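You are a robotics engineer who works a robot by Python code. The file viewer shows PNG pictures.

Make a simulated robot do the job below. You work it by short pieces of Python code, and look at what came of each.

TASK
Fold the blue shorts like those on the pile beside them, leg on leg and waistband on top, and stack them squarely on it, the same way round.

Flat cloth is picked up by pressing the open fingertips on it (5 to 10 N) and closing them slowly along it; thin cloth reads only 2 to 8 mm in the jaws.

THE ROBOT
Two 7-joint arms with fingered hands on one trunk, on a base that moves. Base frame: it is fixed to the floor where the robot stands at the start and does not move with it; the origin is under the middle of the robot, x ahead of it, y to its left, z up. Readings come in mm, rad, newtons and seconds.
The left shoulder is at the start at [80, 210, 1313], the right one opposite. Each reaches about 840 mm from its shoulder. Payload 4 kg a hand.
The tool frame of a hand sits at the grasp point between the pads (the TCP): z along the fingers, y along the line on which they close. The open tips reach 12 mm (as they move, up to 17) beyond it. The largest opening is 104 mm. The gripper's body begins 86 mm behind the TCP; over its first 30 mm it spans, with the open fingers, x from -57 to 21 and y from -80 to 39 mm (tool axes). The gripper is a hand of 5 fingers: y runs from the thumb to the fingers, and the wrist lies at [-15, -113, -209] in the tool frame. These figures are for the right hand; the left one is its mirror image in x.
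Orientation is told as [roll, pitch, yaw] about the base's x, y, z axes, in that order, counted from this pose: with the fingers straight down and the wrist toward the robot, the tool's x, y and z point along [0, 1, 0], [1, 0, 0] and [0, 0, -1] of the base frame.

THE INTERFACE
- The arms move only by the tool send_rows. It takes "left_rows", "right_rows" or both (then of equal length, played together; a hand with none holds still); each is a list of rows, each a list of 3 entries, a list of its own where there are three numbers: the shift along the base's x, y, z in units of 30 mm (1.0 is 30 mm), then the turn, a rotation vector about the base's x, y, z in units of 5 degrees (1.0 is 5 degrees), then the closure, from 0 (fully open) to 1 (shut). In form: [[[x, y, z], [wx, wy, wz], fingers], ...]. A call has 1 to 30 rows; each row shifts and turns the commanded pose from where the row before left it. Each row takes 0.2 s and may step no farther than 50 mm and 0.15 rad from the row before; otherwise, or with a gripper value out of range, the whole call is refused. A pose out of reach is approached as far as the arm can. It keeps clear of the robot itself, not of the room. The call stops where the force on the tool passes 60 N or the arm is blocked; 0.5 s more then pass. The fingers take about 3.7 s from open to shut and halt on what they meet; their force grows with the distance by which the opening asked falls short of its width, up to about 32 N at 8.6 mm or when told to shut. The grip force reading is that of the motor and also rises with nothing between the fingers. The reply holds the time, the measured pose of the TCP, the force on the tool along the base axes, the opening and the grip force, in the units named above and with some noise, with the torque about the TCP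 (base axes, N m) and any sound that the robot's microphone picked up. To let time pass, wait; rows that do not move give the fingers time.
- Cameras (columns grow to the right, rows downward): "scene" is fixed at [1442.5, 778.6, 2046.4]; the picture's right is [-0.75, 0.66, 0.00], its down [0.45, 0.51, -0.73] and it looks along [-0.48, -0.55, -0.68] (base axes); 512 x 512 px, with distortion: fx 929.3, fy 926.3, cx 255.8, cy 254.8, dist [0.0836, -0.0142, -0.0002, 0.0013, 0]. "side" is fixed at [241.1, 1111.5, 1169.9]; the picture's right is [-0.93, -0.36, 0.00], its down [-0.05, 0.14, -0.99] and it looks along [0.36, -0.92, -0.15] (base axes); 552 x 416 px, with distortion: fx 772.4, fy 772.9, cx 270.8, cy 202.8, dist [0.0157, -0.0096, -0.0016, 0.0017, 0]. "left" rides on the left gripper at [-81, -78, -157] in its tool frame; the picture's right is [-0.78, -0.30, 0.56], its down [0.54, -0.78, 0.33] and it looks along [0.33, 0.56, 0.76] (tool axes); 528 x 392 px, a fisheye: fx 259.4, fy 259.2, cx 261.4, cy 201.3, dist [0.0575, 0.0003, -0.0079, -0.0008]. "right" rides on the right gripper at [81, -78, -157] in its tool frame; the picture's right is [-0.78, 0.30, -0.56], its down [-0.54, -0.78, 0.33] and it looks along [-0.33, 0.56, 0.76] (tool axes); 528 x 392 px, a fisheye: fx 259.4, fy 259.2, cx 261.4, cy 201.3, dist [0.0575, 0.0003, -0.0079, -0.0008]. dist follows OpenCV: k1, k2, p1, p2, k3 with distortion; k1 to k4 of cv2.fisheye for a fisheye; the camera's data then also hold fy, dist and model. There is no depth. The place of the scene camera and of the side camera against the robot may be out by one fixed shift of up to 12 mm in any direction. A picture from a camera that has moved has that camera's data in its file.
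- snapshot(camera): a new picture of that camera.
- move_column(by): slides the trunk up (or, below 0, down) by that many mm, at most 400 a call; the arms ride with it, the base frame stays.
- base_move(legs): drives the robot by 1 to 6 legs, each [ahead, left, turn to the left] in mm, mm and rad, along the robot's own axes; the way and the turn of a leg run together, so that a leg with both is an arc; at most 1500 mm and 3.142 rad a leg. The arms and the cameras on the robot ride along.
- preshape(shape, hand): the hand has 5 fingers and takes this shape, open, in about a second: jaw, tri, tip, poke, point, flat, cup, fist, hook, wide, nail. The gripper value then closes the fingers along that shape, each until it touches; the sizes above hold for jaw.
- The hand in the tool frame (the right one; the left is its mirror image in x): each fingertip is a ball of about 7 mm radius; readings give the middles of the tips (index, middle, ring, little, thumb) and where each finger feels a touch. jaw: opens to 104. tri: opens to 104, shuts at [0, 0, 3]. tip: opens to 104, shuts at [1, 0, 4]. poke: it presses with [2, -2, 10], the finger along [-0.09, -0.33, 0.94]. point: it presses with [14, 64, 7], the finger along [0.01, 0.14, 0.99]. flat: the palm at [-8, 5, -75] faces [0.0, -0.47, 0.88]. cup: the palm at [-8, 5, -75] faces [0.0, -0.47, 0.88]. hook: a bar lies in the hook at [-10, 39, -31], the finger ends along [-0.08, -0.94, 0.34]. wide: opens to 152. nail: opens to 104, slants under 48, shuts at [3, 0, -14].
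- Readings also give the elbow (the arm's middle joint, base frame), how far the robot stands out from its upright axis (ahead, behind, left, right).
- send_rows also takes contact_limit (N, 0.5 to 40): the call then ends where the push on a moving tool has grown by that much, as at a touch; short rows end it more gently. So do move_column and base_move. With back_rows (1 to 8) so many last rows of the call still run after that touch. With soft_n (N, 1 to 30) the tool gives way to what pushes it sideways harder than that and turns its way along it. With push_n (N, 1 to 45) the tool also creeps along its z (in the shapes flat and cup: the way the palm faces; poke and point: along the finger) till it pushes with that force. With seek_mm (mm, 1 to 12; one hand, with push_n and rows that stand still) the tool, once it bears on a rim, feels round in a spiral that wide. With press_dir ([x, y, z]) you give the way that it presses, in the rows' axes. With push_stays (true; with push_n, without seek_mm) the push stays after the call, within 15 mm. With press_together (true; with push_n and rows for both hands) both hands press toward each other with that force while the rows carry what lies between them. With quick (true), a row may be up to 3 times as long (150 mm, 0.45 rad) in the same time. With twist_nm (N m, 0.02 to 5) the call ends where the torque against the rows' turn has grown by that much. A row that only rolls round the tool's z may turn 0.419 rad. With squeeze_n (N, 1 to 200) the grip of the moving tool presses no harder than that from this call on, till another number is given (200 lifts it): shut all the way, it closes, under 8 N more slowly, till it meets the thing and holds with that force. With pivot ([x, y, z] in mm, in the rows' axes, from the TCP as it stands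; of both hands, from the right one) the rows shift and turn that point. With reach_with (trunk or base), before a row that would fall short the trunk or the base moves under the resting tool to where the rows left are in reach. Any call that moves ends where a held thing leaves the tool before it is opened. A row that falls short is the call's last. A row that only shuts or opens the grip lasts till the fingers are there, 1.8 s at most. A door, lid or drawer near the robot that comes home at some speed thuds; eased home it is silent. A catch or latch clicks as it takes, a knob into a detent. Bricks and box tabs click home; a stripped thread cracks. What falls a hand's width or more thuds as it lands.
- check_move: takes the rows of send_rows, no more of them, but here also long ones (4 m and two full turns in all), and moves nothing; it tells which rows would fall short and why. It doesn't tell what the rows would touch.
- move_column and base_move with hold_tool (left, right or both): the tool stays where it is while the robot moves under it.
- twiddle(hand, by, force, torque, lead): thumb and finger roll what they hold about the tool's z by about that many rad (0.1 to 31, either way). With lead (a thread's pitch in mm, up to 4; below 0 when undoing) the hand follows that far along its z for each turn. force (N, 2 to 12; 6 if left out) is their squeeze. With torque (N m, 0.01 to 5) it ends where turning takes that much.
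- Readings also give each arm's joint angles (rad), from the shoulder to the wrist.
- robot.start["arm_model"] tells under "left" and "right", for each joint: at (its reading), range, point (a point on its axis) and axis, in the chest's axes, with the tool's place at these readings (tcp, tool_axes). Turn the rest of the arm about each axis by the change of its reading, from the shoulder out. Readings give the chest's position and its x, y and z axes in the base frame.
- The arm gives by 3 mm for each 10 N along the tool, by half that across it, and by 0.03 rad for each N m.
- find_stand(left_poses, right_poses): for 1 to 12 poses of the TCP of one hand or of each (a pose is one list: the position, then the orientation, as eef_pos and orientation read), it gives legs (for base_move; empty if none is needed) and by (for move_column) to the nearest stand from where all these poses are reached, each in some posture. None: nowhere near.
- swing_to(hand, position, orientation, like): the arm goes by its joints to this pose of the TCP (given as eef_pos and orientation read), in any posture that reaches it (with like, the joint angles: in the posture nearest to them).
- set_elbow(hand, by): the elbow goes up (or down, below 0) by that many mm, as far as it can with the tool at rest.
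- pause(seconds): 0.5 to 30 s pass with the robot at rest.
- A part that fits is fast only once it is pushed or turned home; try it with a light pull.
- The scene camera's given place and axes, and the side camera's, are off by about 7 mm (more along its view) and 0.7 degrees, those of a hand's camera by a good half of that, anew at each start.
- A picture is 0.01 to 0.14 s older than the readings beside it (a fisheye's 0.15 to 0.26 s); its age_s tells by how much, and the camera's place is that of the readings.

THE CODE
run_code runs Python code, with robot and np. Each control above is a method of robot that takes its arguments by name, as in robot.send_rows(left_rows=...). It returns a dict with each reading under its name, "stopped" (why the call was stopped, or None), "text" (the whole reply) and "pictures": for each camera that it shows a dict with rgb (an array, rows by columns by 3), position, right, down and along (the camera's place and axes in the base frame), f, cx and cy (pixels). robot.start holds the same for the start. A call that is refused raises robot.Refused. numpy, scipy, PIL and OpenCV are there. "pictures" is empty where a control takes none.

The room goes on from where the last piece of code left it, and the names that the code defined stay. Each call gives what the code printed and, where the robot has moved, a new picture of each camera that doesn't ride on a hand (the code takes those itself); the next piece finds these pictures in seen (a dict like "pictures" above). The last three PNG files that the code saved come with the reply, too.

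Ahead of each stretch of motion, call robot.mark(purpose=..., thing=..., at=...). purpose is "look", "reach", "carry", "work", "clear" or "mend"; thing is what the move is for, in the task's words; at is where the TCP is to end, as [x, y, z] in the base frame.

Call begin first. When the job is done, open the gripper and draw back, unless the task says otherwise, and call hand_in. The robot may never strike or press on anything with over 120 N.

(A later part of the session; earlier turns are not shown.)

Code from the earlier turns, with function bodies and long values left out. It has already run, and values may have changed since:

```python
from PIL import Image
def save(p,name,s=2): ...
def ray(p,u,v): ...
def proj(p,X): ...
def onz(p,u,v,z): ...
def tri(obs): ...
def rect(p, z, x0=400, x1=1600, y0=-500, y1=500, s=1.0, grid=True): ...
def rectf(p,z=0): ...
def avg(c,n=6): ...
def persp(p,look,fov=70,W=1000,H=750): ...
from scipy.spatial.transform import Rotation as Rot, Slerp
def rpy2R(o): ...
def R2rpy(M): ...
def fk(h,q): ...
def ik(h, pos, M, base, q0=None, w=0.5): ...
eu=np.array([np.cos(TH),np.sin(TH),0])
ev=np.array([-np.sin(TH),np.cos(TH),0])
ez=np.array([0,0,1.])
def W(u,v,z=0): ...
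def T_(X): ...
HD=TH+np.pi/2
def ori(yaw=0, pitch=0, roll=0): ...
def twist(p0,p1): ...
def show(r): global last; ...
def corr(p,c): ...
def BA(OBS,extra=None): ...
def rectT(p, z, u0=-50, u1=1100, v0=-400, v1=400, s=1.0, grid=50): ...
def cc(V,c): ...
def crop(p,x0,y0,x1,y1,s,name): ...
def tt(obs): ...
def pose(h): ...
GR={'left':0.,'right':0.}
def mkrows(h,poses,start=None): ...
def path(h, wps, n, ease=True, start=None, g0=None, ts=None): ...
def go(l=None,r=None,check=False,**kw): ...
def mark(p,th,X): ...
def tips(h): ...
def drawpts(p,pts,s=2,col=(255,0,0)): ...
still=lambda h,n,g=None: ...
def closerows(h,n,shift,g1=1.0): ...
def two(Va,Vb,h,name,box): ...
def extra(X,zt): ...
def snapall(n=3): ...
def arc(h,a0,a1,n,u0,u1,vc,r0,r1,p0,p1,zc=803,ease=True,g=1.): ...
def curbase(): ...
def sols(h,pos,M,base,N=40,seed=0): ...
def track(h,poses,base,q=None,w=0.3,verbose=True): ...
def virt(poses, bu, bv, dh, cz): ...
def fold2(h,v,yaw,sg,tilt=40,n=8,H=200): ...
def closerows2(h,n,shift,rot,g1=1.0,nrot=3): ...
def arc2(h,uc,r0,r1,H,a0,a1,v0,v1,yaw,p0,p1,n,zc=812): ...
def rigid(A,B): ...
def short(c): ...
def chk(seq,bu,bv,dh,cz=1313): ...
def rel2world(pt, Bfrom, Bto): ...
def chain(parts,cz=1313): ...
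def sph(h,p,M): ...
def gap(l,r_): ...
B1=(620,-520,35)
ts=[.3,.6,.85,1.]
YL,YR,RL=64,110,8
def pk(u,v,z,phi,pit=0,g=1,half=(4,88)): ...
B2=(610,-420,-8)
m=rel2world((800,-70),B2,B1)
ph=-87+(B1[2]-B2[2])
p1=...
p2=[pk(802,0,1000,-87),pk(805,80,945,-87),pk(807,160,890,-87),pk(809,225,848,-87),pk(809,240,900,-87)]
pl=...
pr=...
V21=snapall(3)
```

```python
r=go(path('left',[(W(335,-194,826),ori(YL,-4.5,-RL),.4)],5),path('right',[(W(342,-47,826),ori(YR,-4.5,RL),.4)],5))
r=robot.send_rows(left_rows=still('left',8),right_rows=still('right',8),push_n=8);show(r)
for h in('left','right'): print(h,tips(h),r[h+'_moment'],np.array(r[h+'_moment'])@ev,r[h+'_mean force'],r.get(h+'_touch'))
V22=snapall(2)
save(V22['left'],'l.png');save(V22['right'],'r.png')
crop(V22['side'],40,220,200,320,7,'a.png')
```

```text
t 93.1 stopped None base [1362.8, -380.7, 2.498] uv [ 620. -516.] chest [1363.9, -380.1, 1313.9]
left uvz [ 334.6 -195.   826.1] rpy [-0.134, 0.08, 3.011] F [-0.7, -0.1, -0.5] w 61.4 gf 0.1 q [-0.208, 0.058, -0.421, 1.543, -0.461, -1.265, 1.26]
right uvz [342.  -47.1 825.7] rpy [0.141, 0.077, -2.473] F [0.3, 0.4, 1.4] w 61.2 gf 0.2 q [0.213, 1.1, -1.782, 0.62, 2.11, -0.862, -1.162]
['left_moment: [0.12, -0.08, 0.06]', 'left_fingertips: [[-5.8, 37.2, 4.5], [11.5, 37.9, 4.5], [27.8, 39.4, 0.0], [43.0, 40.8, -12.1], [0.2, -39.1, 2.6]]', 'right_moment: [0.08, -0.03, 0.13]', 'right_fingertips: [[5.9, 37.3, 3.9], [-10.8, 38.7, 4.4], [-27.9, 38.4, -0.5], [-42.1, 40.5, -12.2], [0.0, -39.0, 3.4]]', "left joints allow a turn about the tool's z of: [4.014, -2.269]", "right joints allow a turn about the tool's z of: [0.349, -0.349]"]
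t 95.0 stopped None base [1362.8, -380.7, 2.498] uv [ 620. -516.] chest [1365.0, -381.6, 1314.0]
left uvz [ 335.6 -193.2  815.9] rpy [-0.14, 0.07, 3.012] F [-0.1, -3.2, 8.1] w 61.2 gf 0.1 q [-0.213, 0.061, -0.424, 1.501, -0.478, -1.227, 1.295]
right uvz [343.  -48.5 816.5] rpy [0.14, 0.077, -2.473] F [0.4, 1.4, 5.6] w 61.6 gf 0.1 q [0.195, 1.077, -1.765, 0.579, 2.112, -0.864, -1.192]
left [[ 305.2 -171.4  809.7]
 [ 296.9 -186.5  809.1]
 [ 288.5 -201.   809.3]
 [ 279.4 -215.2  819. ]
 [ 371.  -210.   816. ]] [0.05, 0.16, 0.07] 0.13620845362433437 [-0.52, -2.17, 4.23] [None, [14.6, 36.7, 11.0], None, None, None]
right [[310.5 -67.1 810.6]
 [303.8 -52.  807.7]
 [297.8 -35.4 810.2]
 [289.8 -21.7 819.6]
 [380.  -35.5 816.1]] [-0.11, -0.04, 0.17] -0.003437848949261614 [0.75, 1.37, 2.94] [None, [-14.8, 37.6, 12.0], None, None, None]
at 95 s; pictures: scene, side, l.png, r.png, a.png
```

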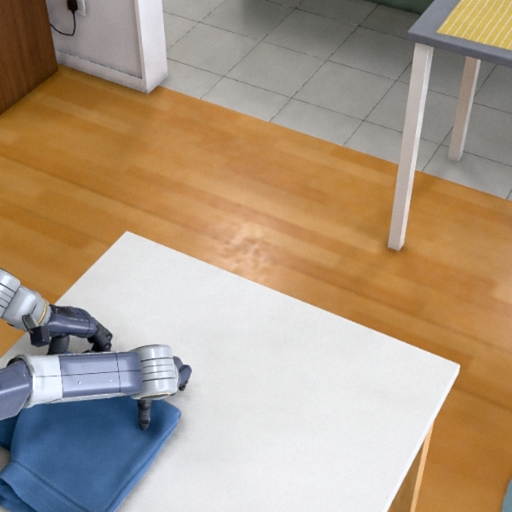

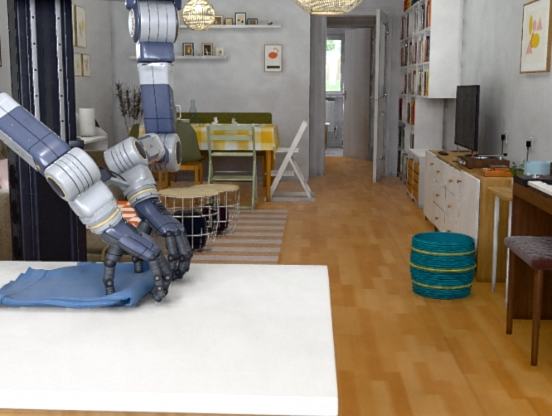

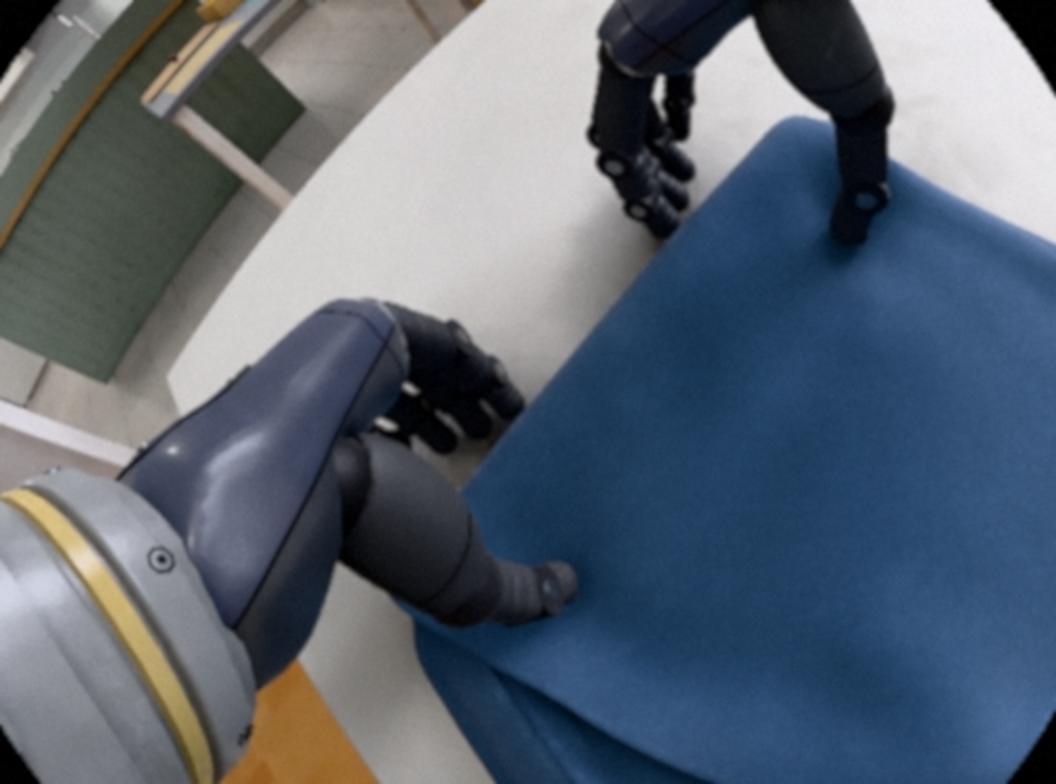

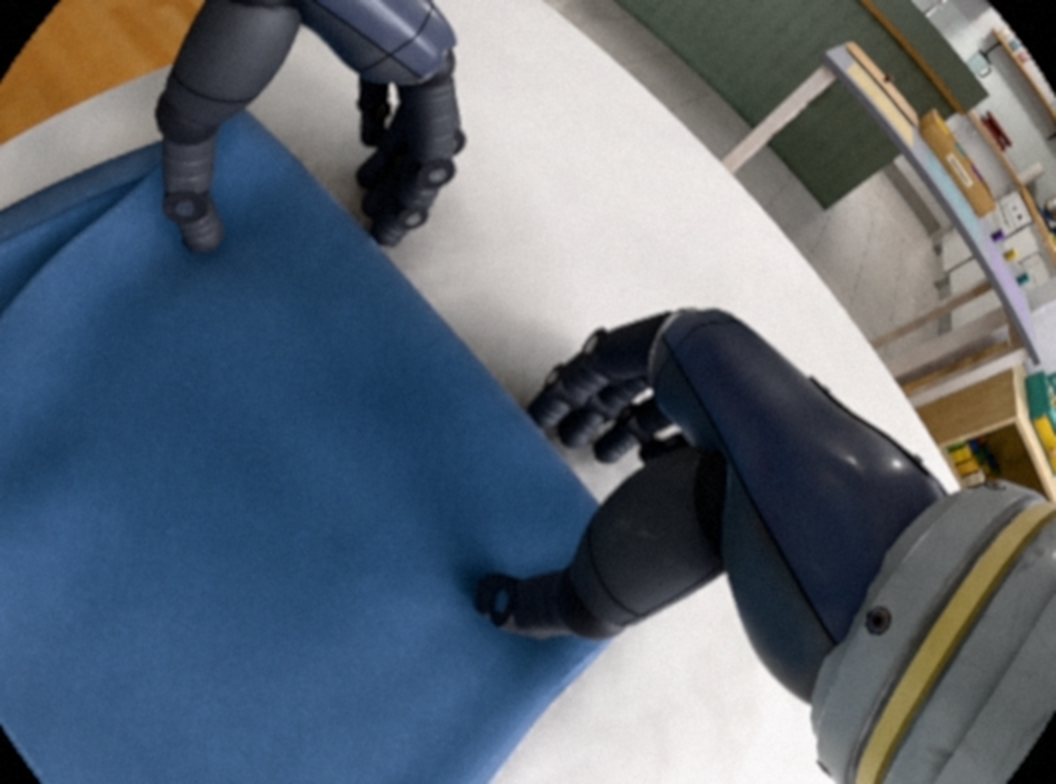

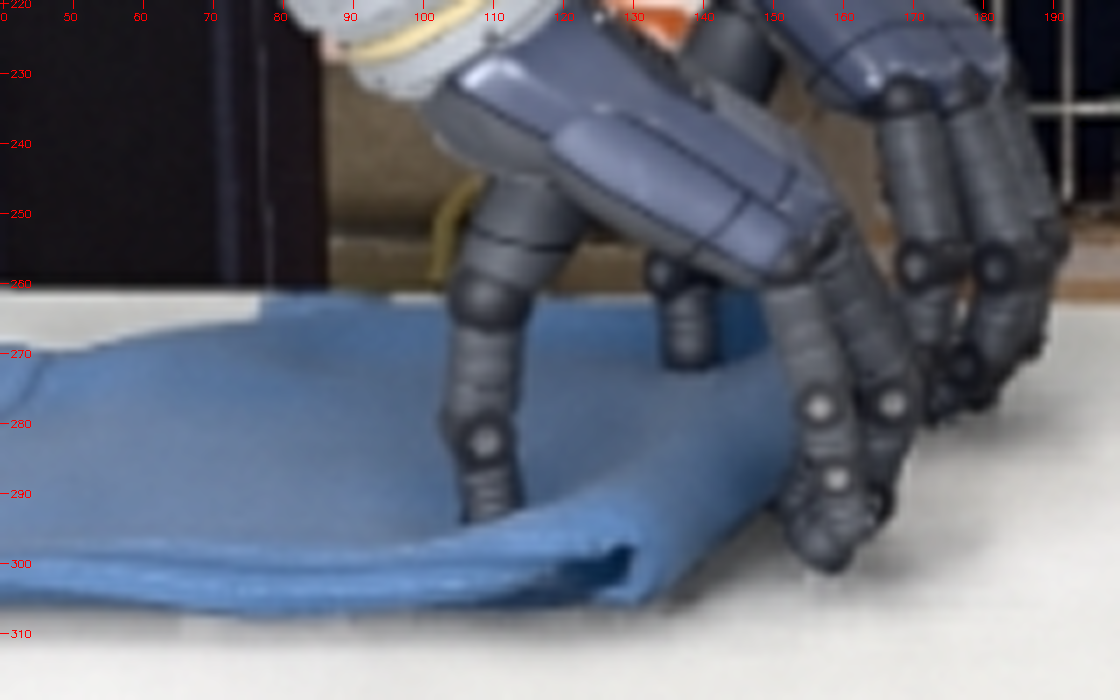

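```python
mark('work','folded blue shorts',W(372,-40,817))
rows={}
for h in('left','right'):
    p,M=pose(h);y=M[:,1].copy();y[2]=0;y/=np.linalg.norm(y)
    rows[h]=closerows2(h,14,-31*y,1.0*np.cross(y,ez))
r=robot.send_rows(left_rows=rows['left'],right_rows=rows['right'],push_n=8);GR['left']=GR['right']=1.;show(r)
for h in('left','right'): print(h,tips(h),r[h+'_moment'],r[h+'_mean force'],r.get(h+'_touch'))
V23=snapall(2)
save(V23['left'],'l.png');save(V23['right'],'r.png')
crop(V23['side'],40,220,200,320,7,'a.png')
```

```text
t 99.1 stopped None base [1362.8, -380.7, 2.498] uv [ 620. -516.] chest [1364.9, -381.5, 1313.9]
left uvz [ 363.9 -202.4  814.1] rpy [-0.147, 0.051, 3.007] F [-5.0, 4.7, 7.1] w 13.2 gf 32.3 q [-0.264, 0.019, -0.466, 1.524, -0.538, -1.248, 1.391]
right uvz [370.  -42.2 813.7] rpy [0.141, 0.051, -2.466] F [0.6, -6.7, 8.9] w 14.6 gf 32.4 q [0.307, 1.054, -1.763, 0.66, 2.086, -0.869, -1.236]
left [[ 349.3 -191.4  809.8]
 [ 347.1 -205.4  808.8]
 [ 341.9 -222.   809. ]
 [ 335.1 -237.6  819.1]
 [ 365.2 -198.3  816.7]] [0.16, -0.17, -0.27] [-4.51, 4.31, 8.44] None
right [[353.2 -52.3 809.2]
 [351.7 -39.1 808.3]
 [349.  -20.6 808.2]
 [341.   -5.8 818.8]
 [370.2 -45.8 816.2]] [-0.06, 0.1, -0.03] [0.41, -6.51, 8.3] [None, [-15.4, 14.6, 11.6], [-32.9, 11.7, 9.0], None, None]
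at 99 s; pictures: scene, side, l.png, r.png, a.png
```

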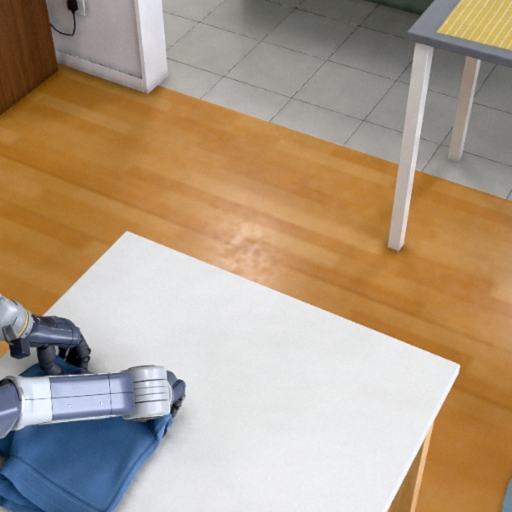

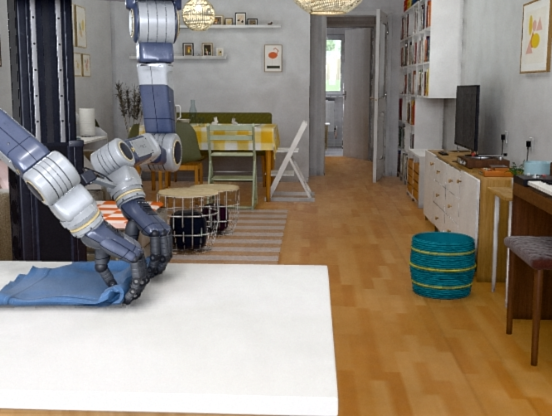

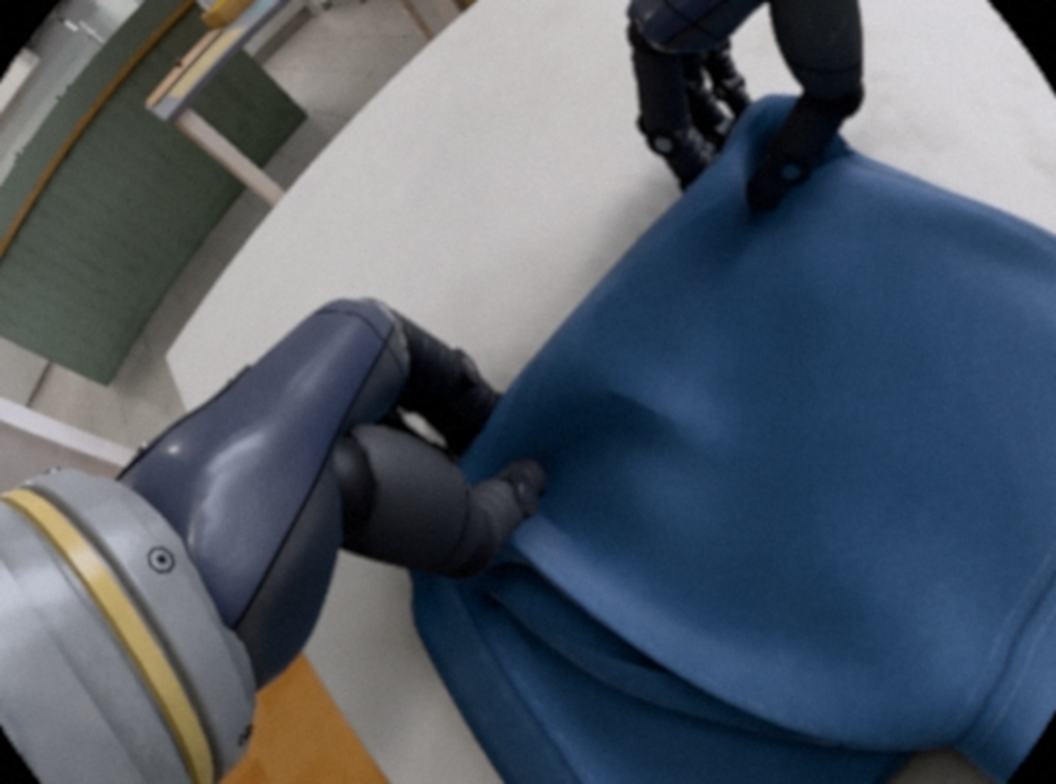

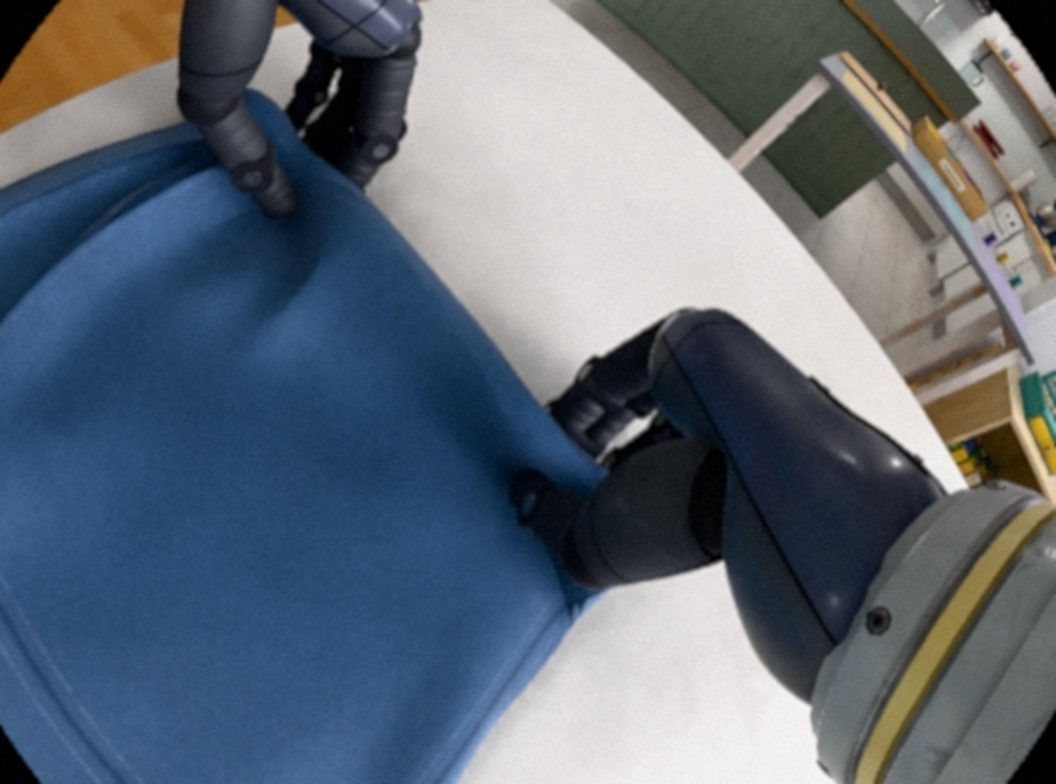

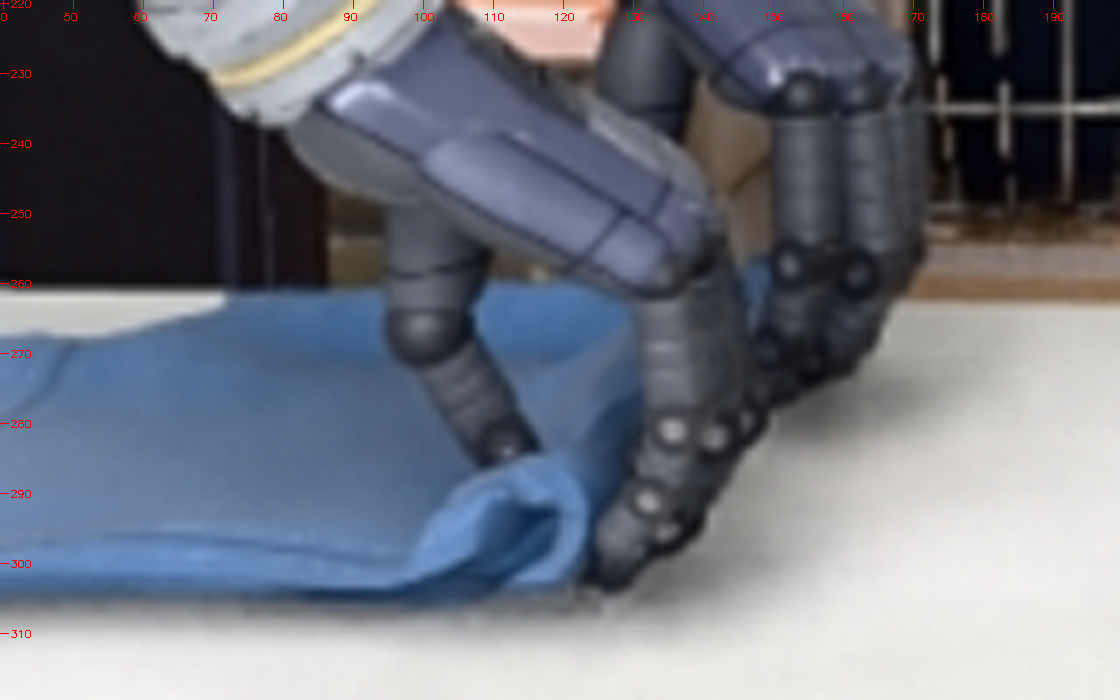

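```python
Image.fromarray(np.hstack([rectT(cc(V23,c),816,270,650,-330,80,1.5) for c in('scene','left','right')])).save('b.png')
G0={h:pose(h) for h in('left','right')}
m0=(T_(G0['left'][0])+T_(G0['right'][0]))/2;print(m0)
def pk2(u,v,z,phi,pit=0,g=1,sq=3):
    # both hands moved as one body: turn phi about the vertical, pit about the fold line
    Rz=Rot.from_euler('z',np.radians(phi)).as_matrix();Rp=Rot.from_rotvec(np.radians(pit)*ev).as_matrix();out=[]
    for h,sg in(('left',1),('right',-1)):
        p,M=G0[h];d=p-W(*m0)+sg*sq/2*ev
        out.append((W(u,v,z)+Rz@Rp@d,Rz@Rp@M,g))
    return tuple(out)
def both(wps,n,**k): return path('left',[w[0] for w in wps],n,**k),path('right',[w[1] for w in wps],n,**k)
bb=last['robot x, y, heading'];B1=(*T_([bb[0],bb[1],0])[:2],np.degrees(bb[2]-HD));B2=(610,-420,-8)
m=rel2world((800,-70),B2,B1);ph=-87+(B1[2]-B2[2]);print(B1,m,ph)
pl,pr=both([pk2(375,-122,860,0),pk2(410,-123,930,-2),pk2(465,-127,1005,ph*.35),pk2(m[0],m[1],1062,ph)],22)
print(short(go(pl,pr,check=True)),min(gap(pl,pr)))
```

```text
[ 366.95518154 -122.3067649   813.9       ]
(np.float64(619.9810793839798), np.float64(-516.4906496790386), np.float64(34.82485722367965)) [ 521.41788771 -130.63407367] -44.17514277632035
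every row is in reach 55
at 99 s; pictures: scene, side, b.png
```

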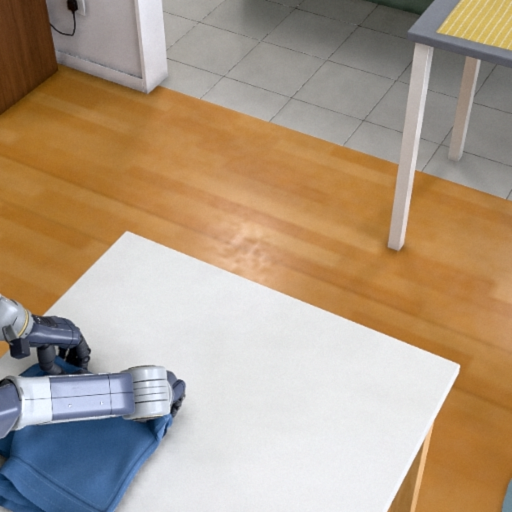

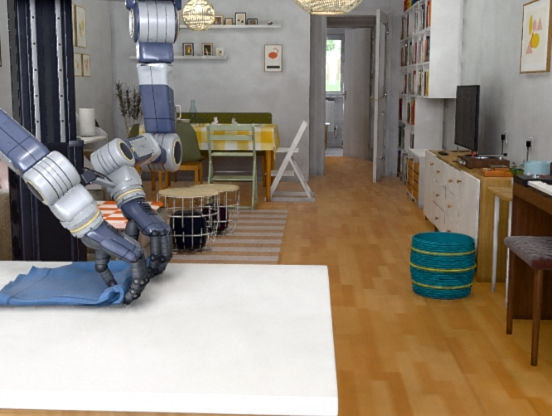

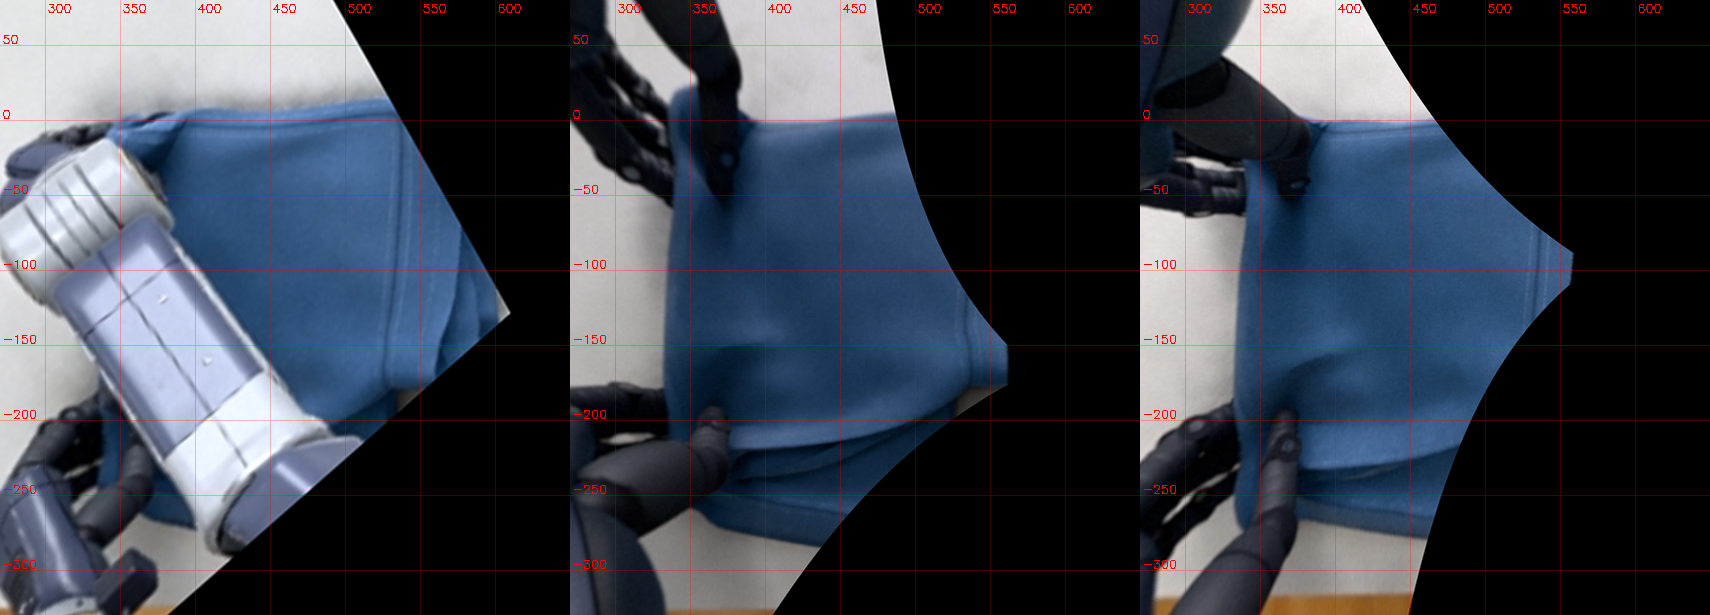

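```python
mark('carry','folded blue shorts',W(896,227,845))
r=go(pl,pr)
V24=snapall(2)
save(V24['left'],'l.png');save(V24['right'],'r.png')
crop(V24['side'],0,100,220,330,4,'a.png')
```

```text
t 104.9 stopped None base [1362.8, -380.7, 2.498] uv [ 620. -516.] chest [1365.2, -379.6, 1313.7]
left uvz [ 467.1 -188.1 1056.3] rpy [-0.134, 0.061, 2.243] F [1.0, 1.9, -2.6] w 5.2 gf 31.5 q [-0.372, 0.445, -0.52, 2.03, -0.042, -1.876, 0.679]
right uvz [ 581.   -72.3 1057.5] rpy [0.134, 0.056, 3.044] F [1.1, -3.3, -1.6] w 8.6 gf 32.5 q [1.372, 0.791, -1.258, 2.089, 1.121, -1.562, -0.047]
['left_moment: [0.35, -0.19, -0.21]', 'left_fingertips: [[-5.0, 17.1, 5.1], [12.1, 11.4, 3.9], [28.2, 4.4, 0.2], [43.0, 8.0, -11.7], [-7.0, 1.4, 0.2]]', 'right_moment: [-0.02, 0.43, -0.01]', 'right_fingertips: [[0.1, 16.9, 3.9], [-12.4, 11.4, 2.4], [-27.9, 8.7, 0.1], [-43.0, 11.2, -11.7], [6.8, 2.0, -2.3]]', "left joints allow a turn about the tool's z of: [4.189, -0.349]", "right joints allow a turn about the tool's z of: [1.047, -3.316]"]
at 106 s; pictures: scene, side, l.png, r.png, a.png
```

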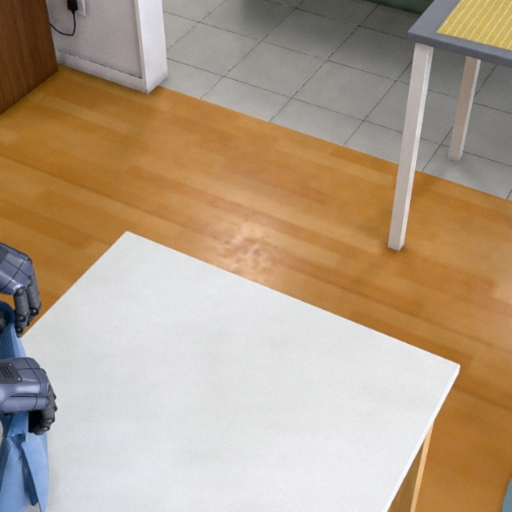

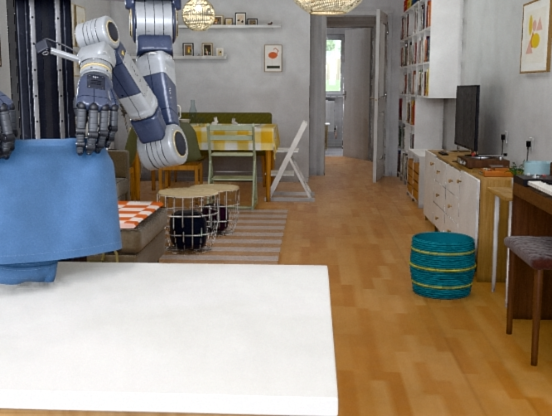

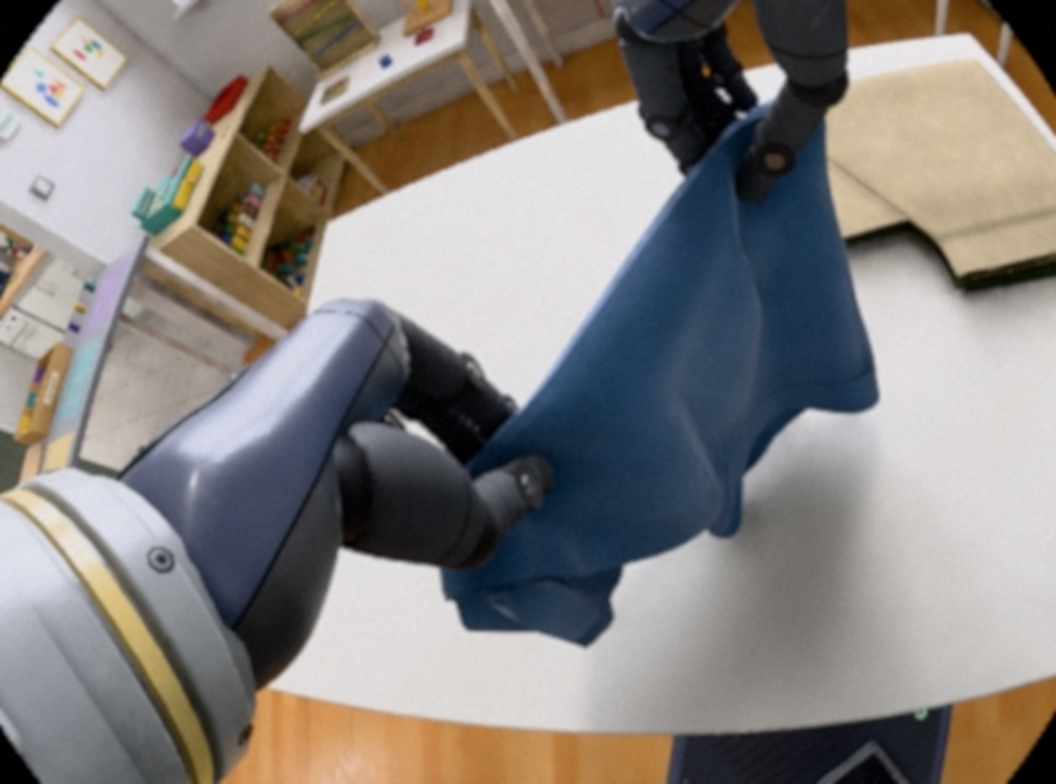

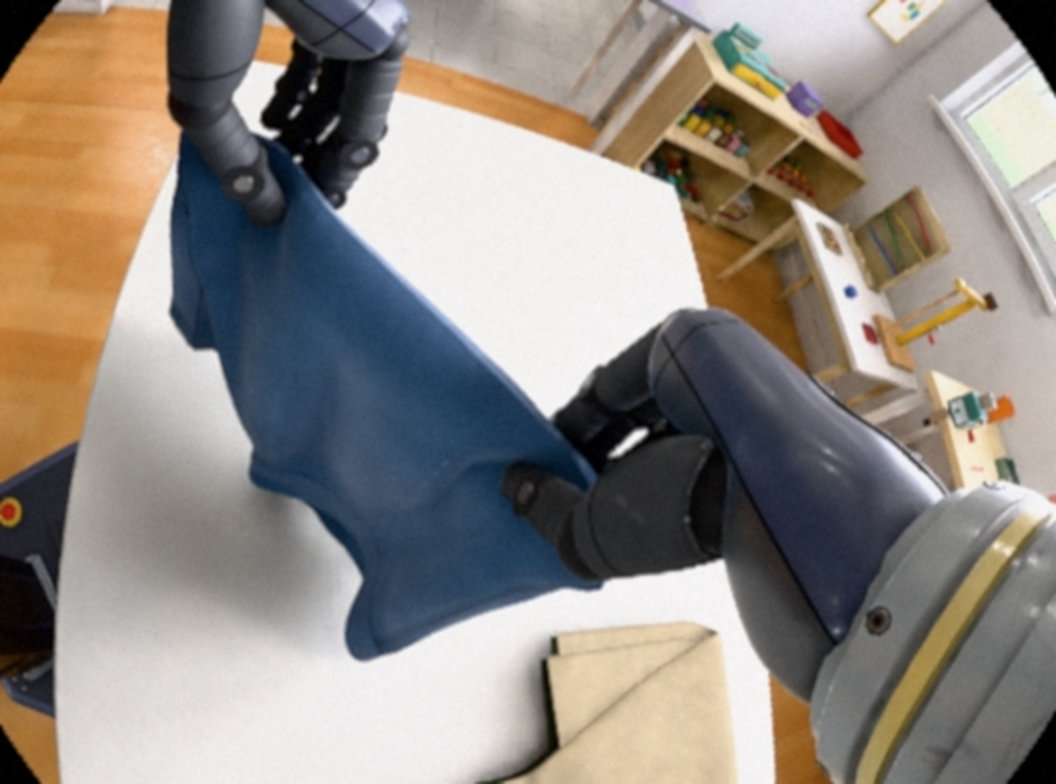

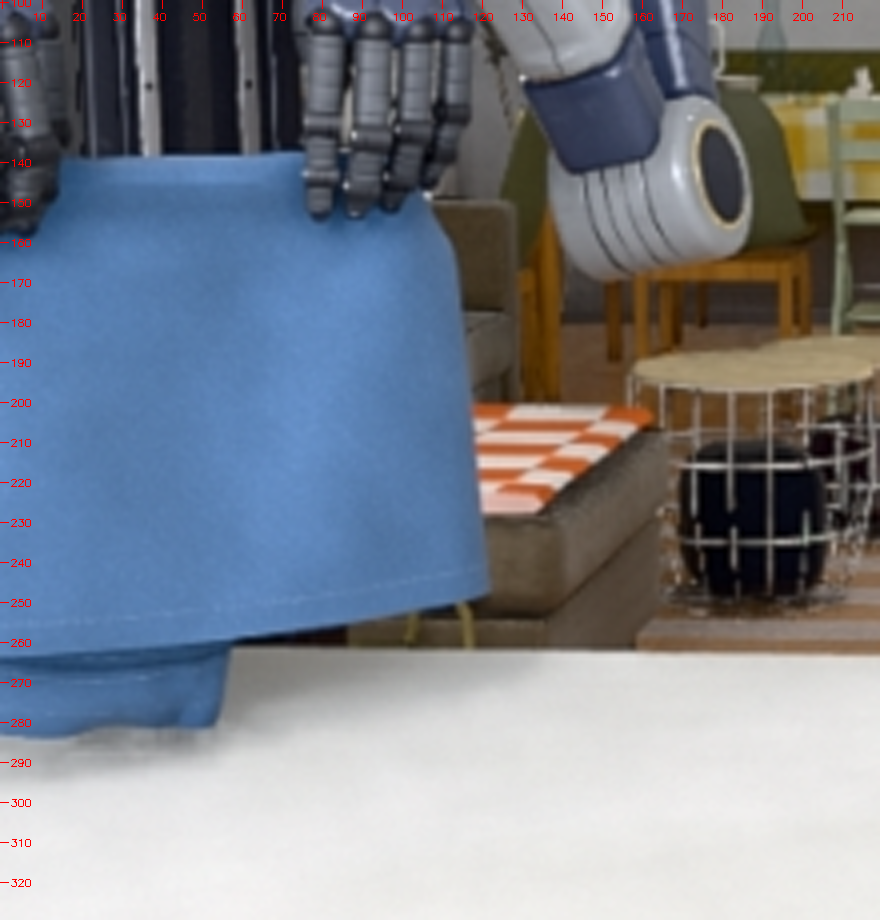

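```python
print('waist side corner',tt([(cc(V24,'side'),53,281),(cc(V24,'left'),726/2,535/2),(cc(V24,'right'),255/2,482/2)]))
print('waist fold corner',tt([(cc(V24,'left'),868/2,408/2),(cc(V24,'right'),358/2,659/2)]))
print('hem outer',tt([(cc(V24,'side'),121,248),(cc(V24,'left'),465/2,630/2)]))
b=last['robot x, y, heading'];Bm=[*W(606,-450)[:2],HD+np.radians(-8)]
r=robot.base_move(legs=[twist(b,Bm),[30,0,0]]);show(r)
V25=snapall(3)
save(V25['left'],'l.png');save(V25['right'],'r.png')
Image.fromarray(np.hstack([rectT(cc(V25,c),825,600,1020,-150,330,1.5) for c in('left','right')])).save('b.png')
```

```text
waist side corner (array([ 529.8, -184.8,  799.7]), [4.2, 1.5, 4.1])
waist fold corner (array([ 661.6, -100.2,  804.3]), [0.9, 0.9])
hem outer (array([ 377.7, -237.2,  875.6]), [38.7, 38.7])
t 109.5 stopped None base [1325.7, -293.6, 1.746] uv [ 612. -422.] chest [1327.3, -289.4, 1313.7]
left uvz [ 723.6  -71.4 1055.6] rpy [-0.14, 0.059, 1.494] F [3.0, 1.2, -3.2] w 3.2 gf 31.9 q [-0.367, 0.44, -0.517, 2.032, -0.038, -1.868, 0.675]
right uvz [ 887.3  -64.8 1056.7] rpy [0.138, 0.061, 2.297] F [-2.8, -1.7, -0.6] w 8.6 gf 32.0 q [1.367, 0.794, -1.255, 2.082, 1.126, -1.566, -0.049]
at 111 s; pictures: scene, side, l.png, r.png, b.png
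```

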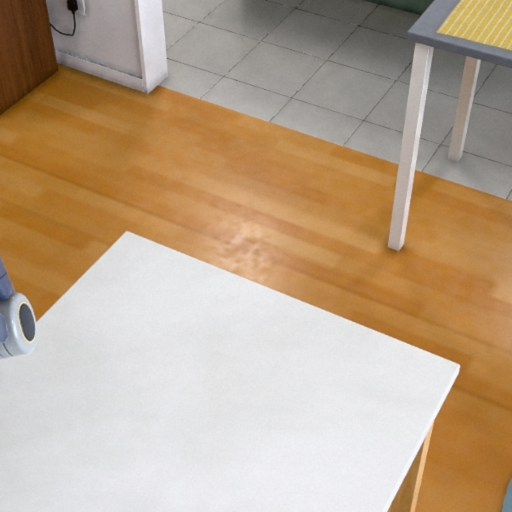

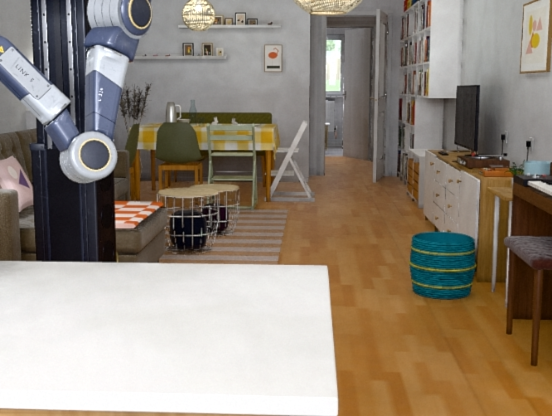

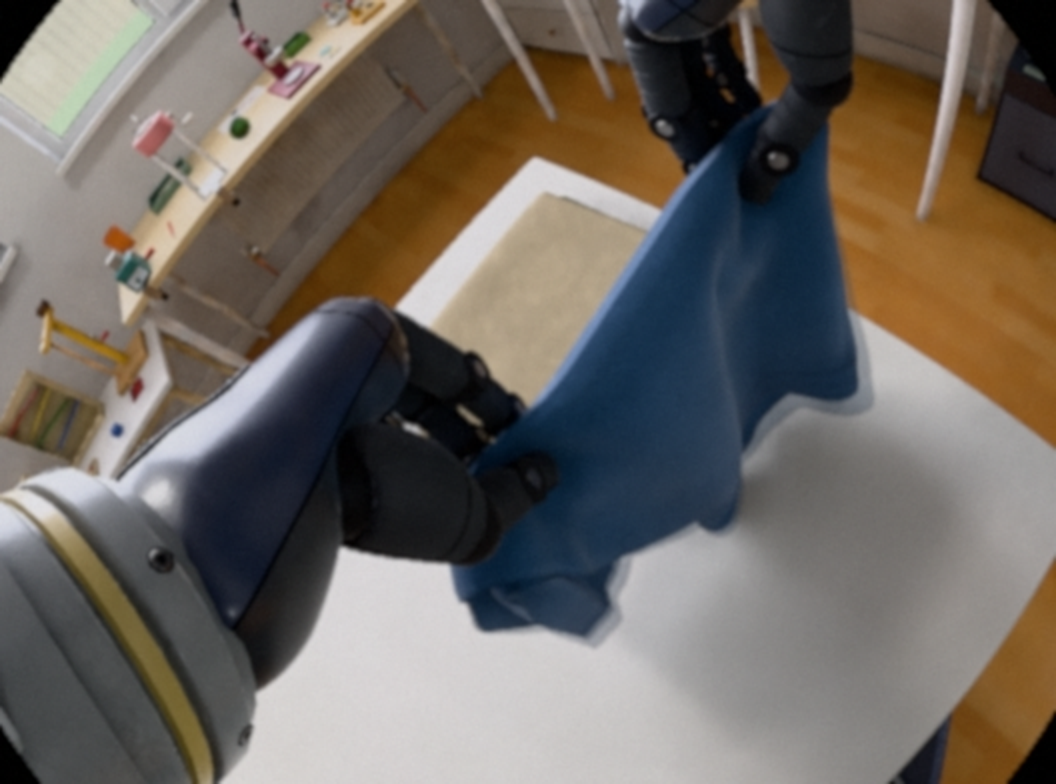

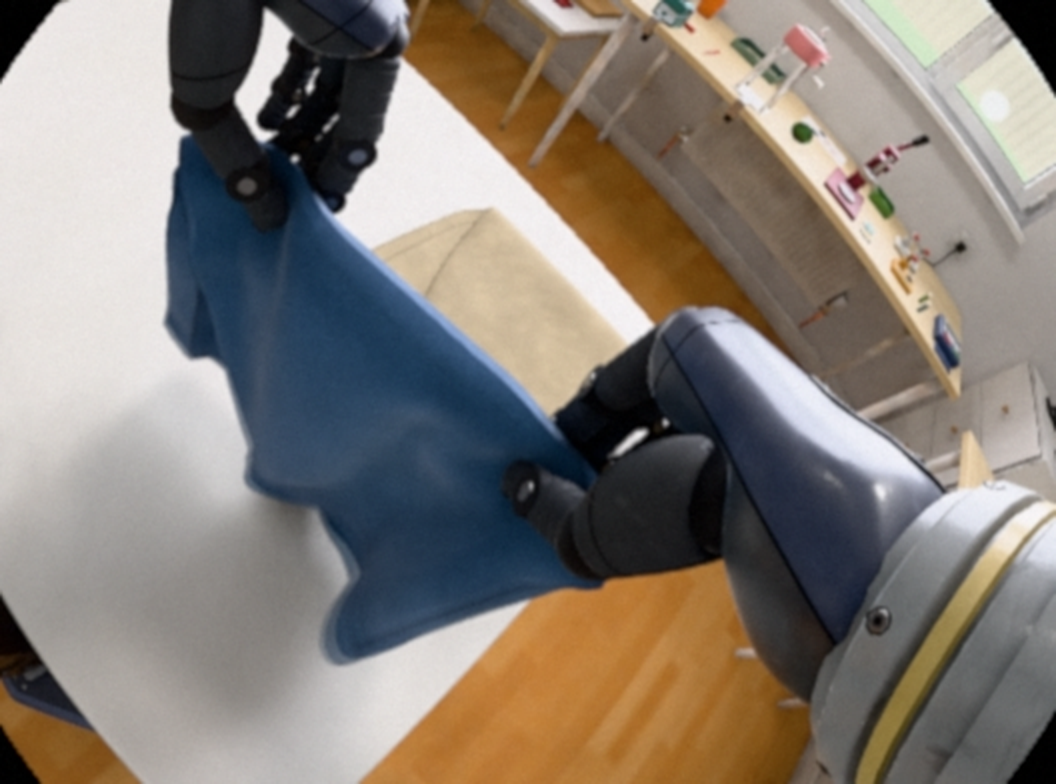

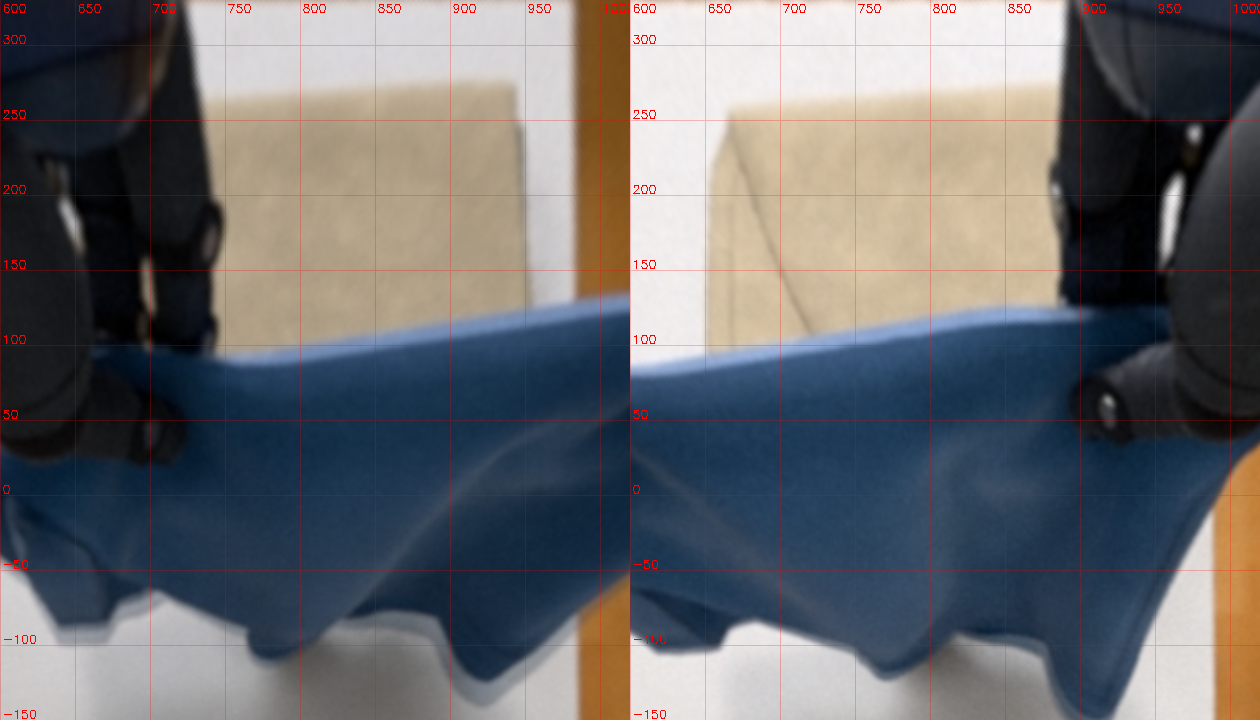

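```python
G0={h:pose(h) for h in('left','right')}
m0=(T_(G0['left'][0])+T_(G0['right'][0]))/2;print(m0)
def pk3(u,v,z,phi,pit=0,g=1):
    Rz=Rot.from_euler('z',np.radians(phi)).as_matrix();Rp=Rot.from_rotvec(np.radians(pit)*eu).as_matrix();out=[]
    for h in('left','right'):
        p,M=G0[h];out.append((W(u,v,z)+Rz@Rp@(p-W(*m0)),Rz@Rp@M,g))
    return tuple(out)
for pf in(-8,-4,0):
    wp=[pk3(812,-10,1040,.3),pk3(815,38,1002,.5),pk3(815,112,942,.6,pf*.3),pk3(814,182,890,.6,pf*.6),pk3(813,232,862,.6,pf)]
    pl,pr=both(wp,24)
    e=[pk3(813,250,850,.6,pf),pk3(813,262,856,.6,pf,.65),pk3(813,262,900,.6,pf,.65)]
    c=go(pl+[x[0] for x in e],pr+[x[1] for x in e],check=True);print(pf,short(c))
    if c.startswith('every'): break
if c.startswith('every'):
    r=go(pl,pr)
    V26=snapall(3)
    save(V26['left'],'l.png');save(V26['right'],'r.png')
    Image.fromarray(np.hstack([rectT(cc(V26,c),834,600,1020,-100,330,1.5) for c in('left','right')])).save('b.png')
```

```text
[ 805.45244781  -68.10012347 1056.15      ]
-8 left hand would fall short: row 25, 26 (row 25: joint 4 at its end ; short by 13.0 mm and 0.0 rad / right hand would fall short: row 22, 23, 24, 25, 26 (row 22: joint 4 at its end ; short by 7.0 mm and 0.0 rad
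-4 left hand would fall short: row 26 (row 26: joint 4 at its end ; short by 14.0 mm and 0.0 rad / right hand would fall short: row 23, 24, 25, 26 (row 23: joint 4 at its end ; short by 5.0 mm and 0.0 rad
0 right hand would fall short: row 25, 26 (row 25: joint 4 at its end ; short by 22.0 mm and 0.0 rad
at 114 s; pictures: scene, side
```

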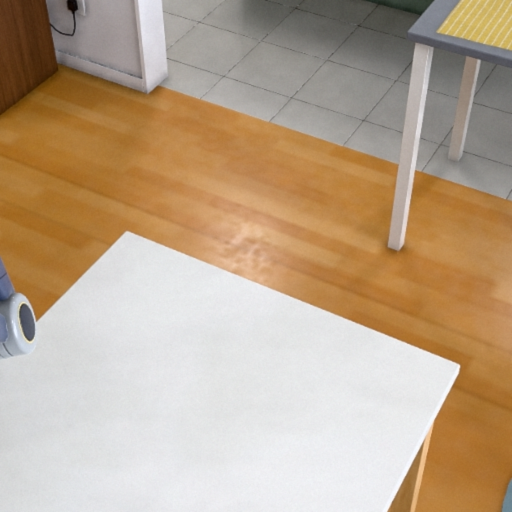

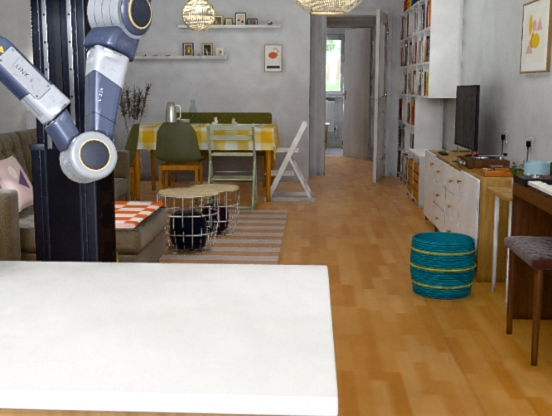

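```python
b=last['robot x, y, heading'];r=robot.base_move(legs=[twist(b,[*W(615,-364)[:2],b[2]])]);show(r)
G0={h:pose(h) for h in('left','right')}
m0=(T_(G0['left'][0])+T_(G0['right'][0]))/2;print(m0)
ph0=np.degrees(np.arctan2(*(T_(G0['right'][0])-T_(G0['left'][0]))[[1,0]]));dph=3.0-ph0;print(ph0)
for pf in(-8,-4,0):
    wp=[pk3(815,40,1004,dph*.6),pk3(815,112,942,dph,pf*.3),pk3(814,182,890,dph,pf*.6),pk3(813,232,862,dph,pf)]
    pl,pr=both(wp,22)
    e=[pk3(813,250,850,dph,pf),pk3(813,262,856,dph,pf,.65),pk3(813,262,900,dph,pf,.65)]
    c=go(pl+[x[0] for x in e],pr+[x[1] for x in e],check=True);print(pf,short(c))
    if c.startswith('every'): break
if c.startswith('every'):
    r=go(pl,pr)
    V26=snapall(3)
    save(V26['left'],'l.png');save(V26['right'],'r.png')
    Image.fromarray(np.hstack([rectT(cc(V26,c),834,600,1020,-100,330,1.5) for c in('left','right')])).save('b.png')
```

```text
t 116.0 stopped None base [1310.7, -237.2, 1.745] uv [ 616. -364.] chest [1311.5, -232.9, 1313.7]
left uvz [ 726.6  -12.5 1055.2] rpy [-0.138, 0.059, 1.494] F [-0.2, -0.8, -1.6] w 2.8 gf 31.9 q [-0.367, 0.44, -0.517, 2.03, -0.04, -1.866, 0.675]
right uvz [ 889.9   -6.2 1056.6] rpy [0.136, 0.061, 2.297] F [-2.4, -0.7, -1.8] w 8.6 gf 32.0 q [1.368, 0.792, -1.257, 2.084, 1.122, -1.564, -0.049]
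[ 808.23919789   -9.35408936 1055.9       ]
2.1985688191740036
-8 every row is in reach
t 121.1 stopped None base [1310.7, -237.5, 1.745] uv [ 615. -364.] chest [1311.0, -233.2, 1313.3]
left uvz [731.2 226.4 861.6] rpy [-0.192, 0.185, 1.501] F [-0.8, -1.2, -0.3] w 2.8 gf 32.0 q [-0.215, 0.761, -0.337, 0.773, 0.302, -1.016, 0.257]
right uvz [893.6 235.1 862.7] rpy [0.19, 0.187, 2.323] F [-1.0, -1.3, 0.2] w 8.6 gf 32.6 q [0.375, 1.011, -1.044, 0.529, 1.269, -1.011, -0.571]
['left_moment: [0.03, -0.43, 0.0]', 'left_fingertips: [[-8.1, 17.1, 6.2], [11.8, 9.8, 3.9], [28.1, 4.1, -0.3], [42.1, 6.0, -12.4], [-10.0, 1.1, -0.7]]', 'right_moment: [-0.16, -0.02, 0.13]', 'right_fingertips: [[0.1, 16.9, 3.9], [-11.6, 9.8, 1.7], [-27.0, 8.1, 0.5], [-43.0, 11.2, -11.7], [7.6, 1.9, -1.5]]', "left joints allow a turn about the tool's z of: [0.873, -1.047]", "right joints allow a turn about the tool's z of: [1.571, -0.175]"]
at 121 s; pictures: scene, side, l.png, r.png, b.png
```

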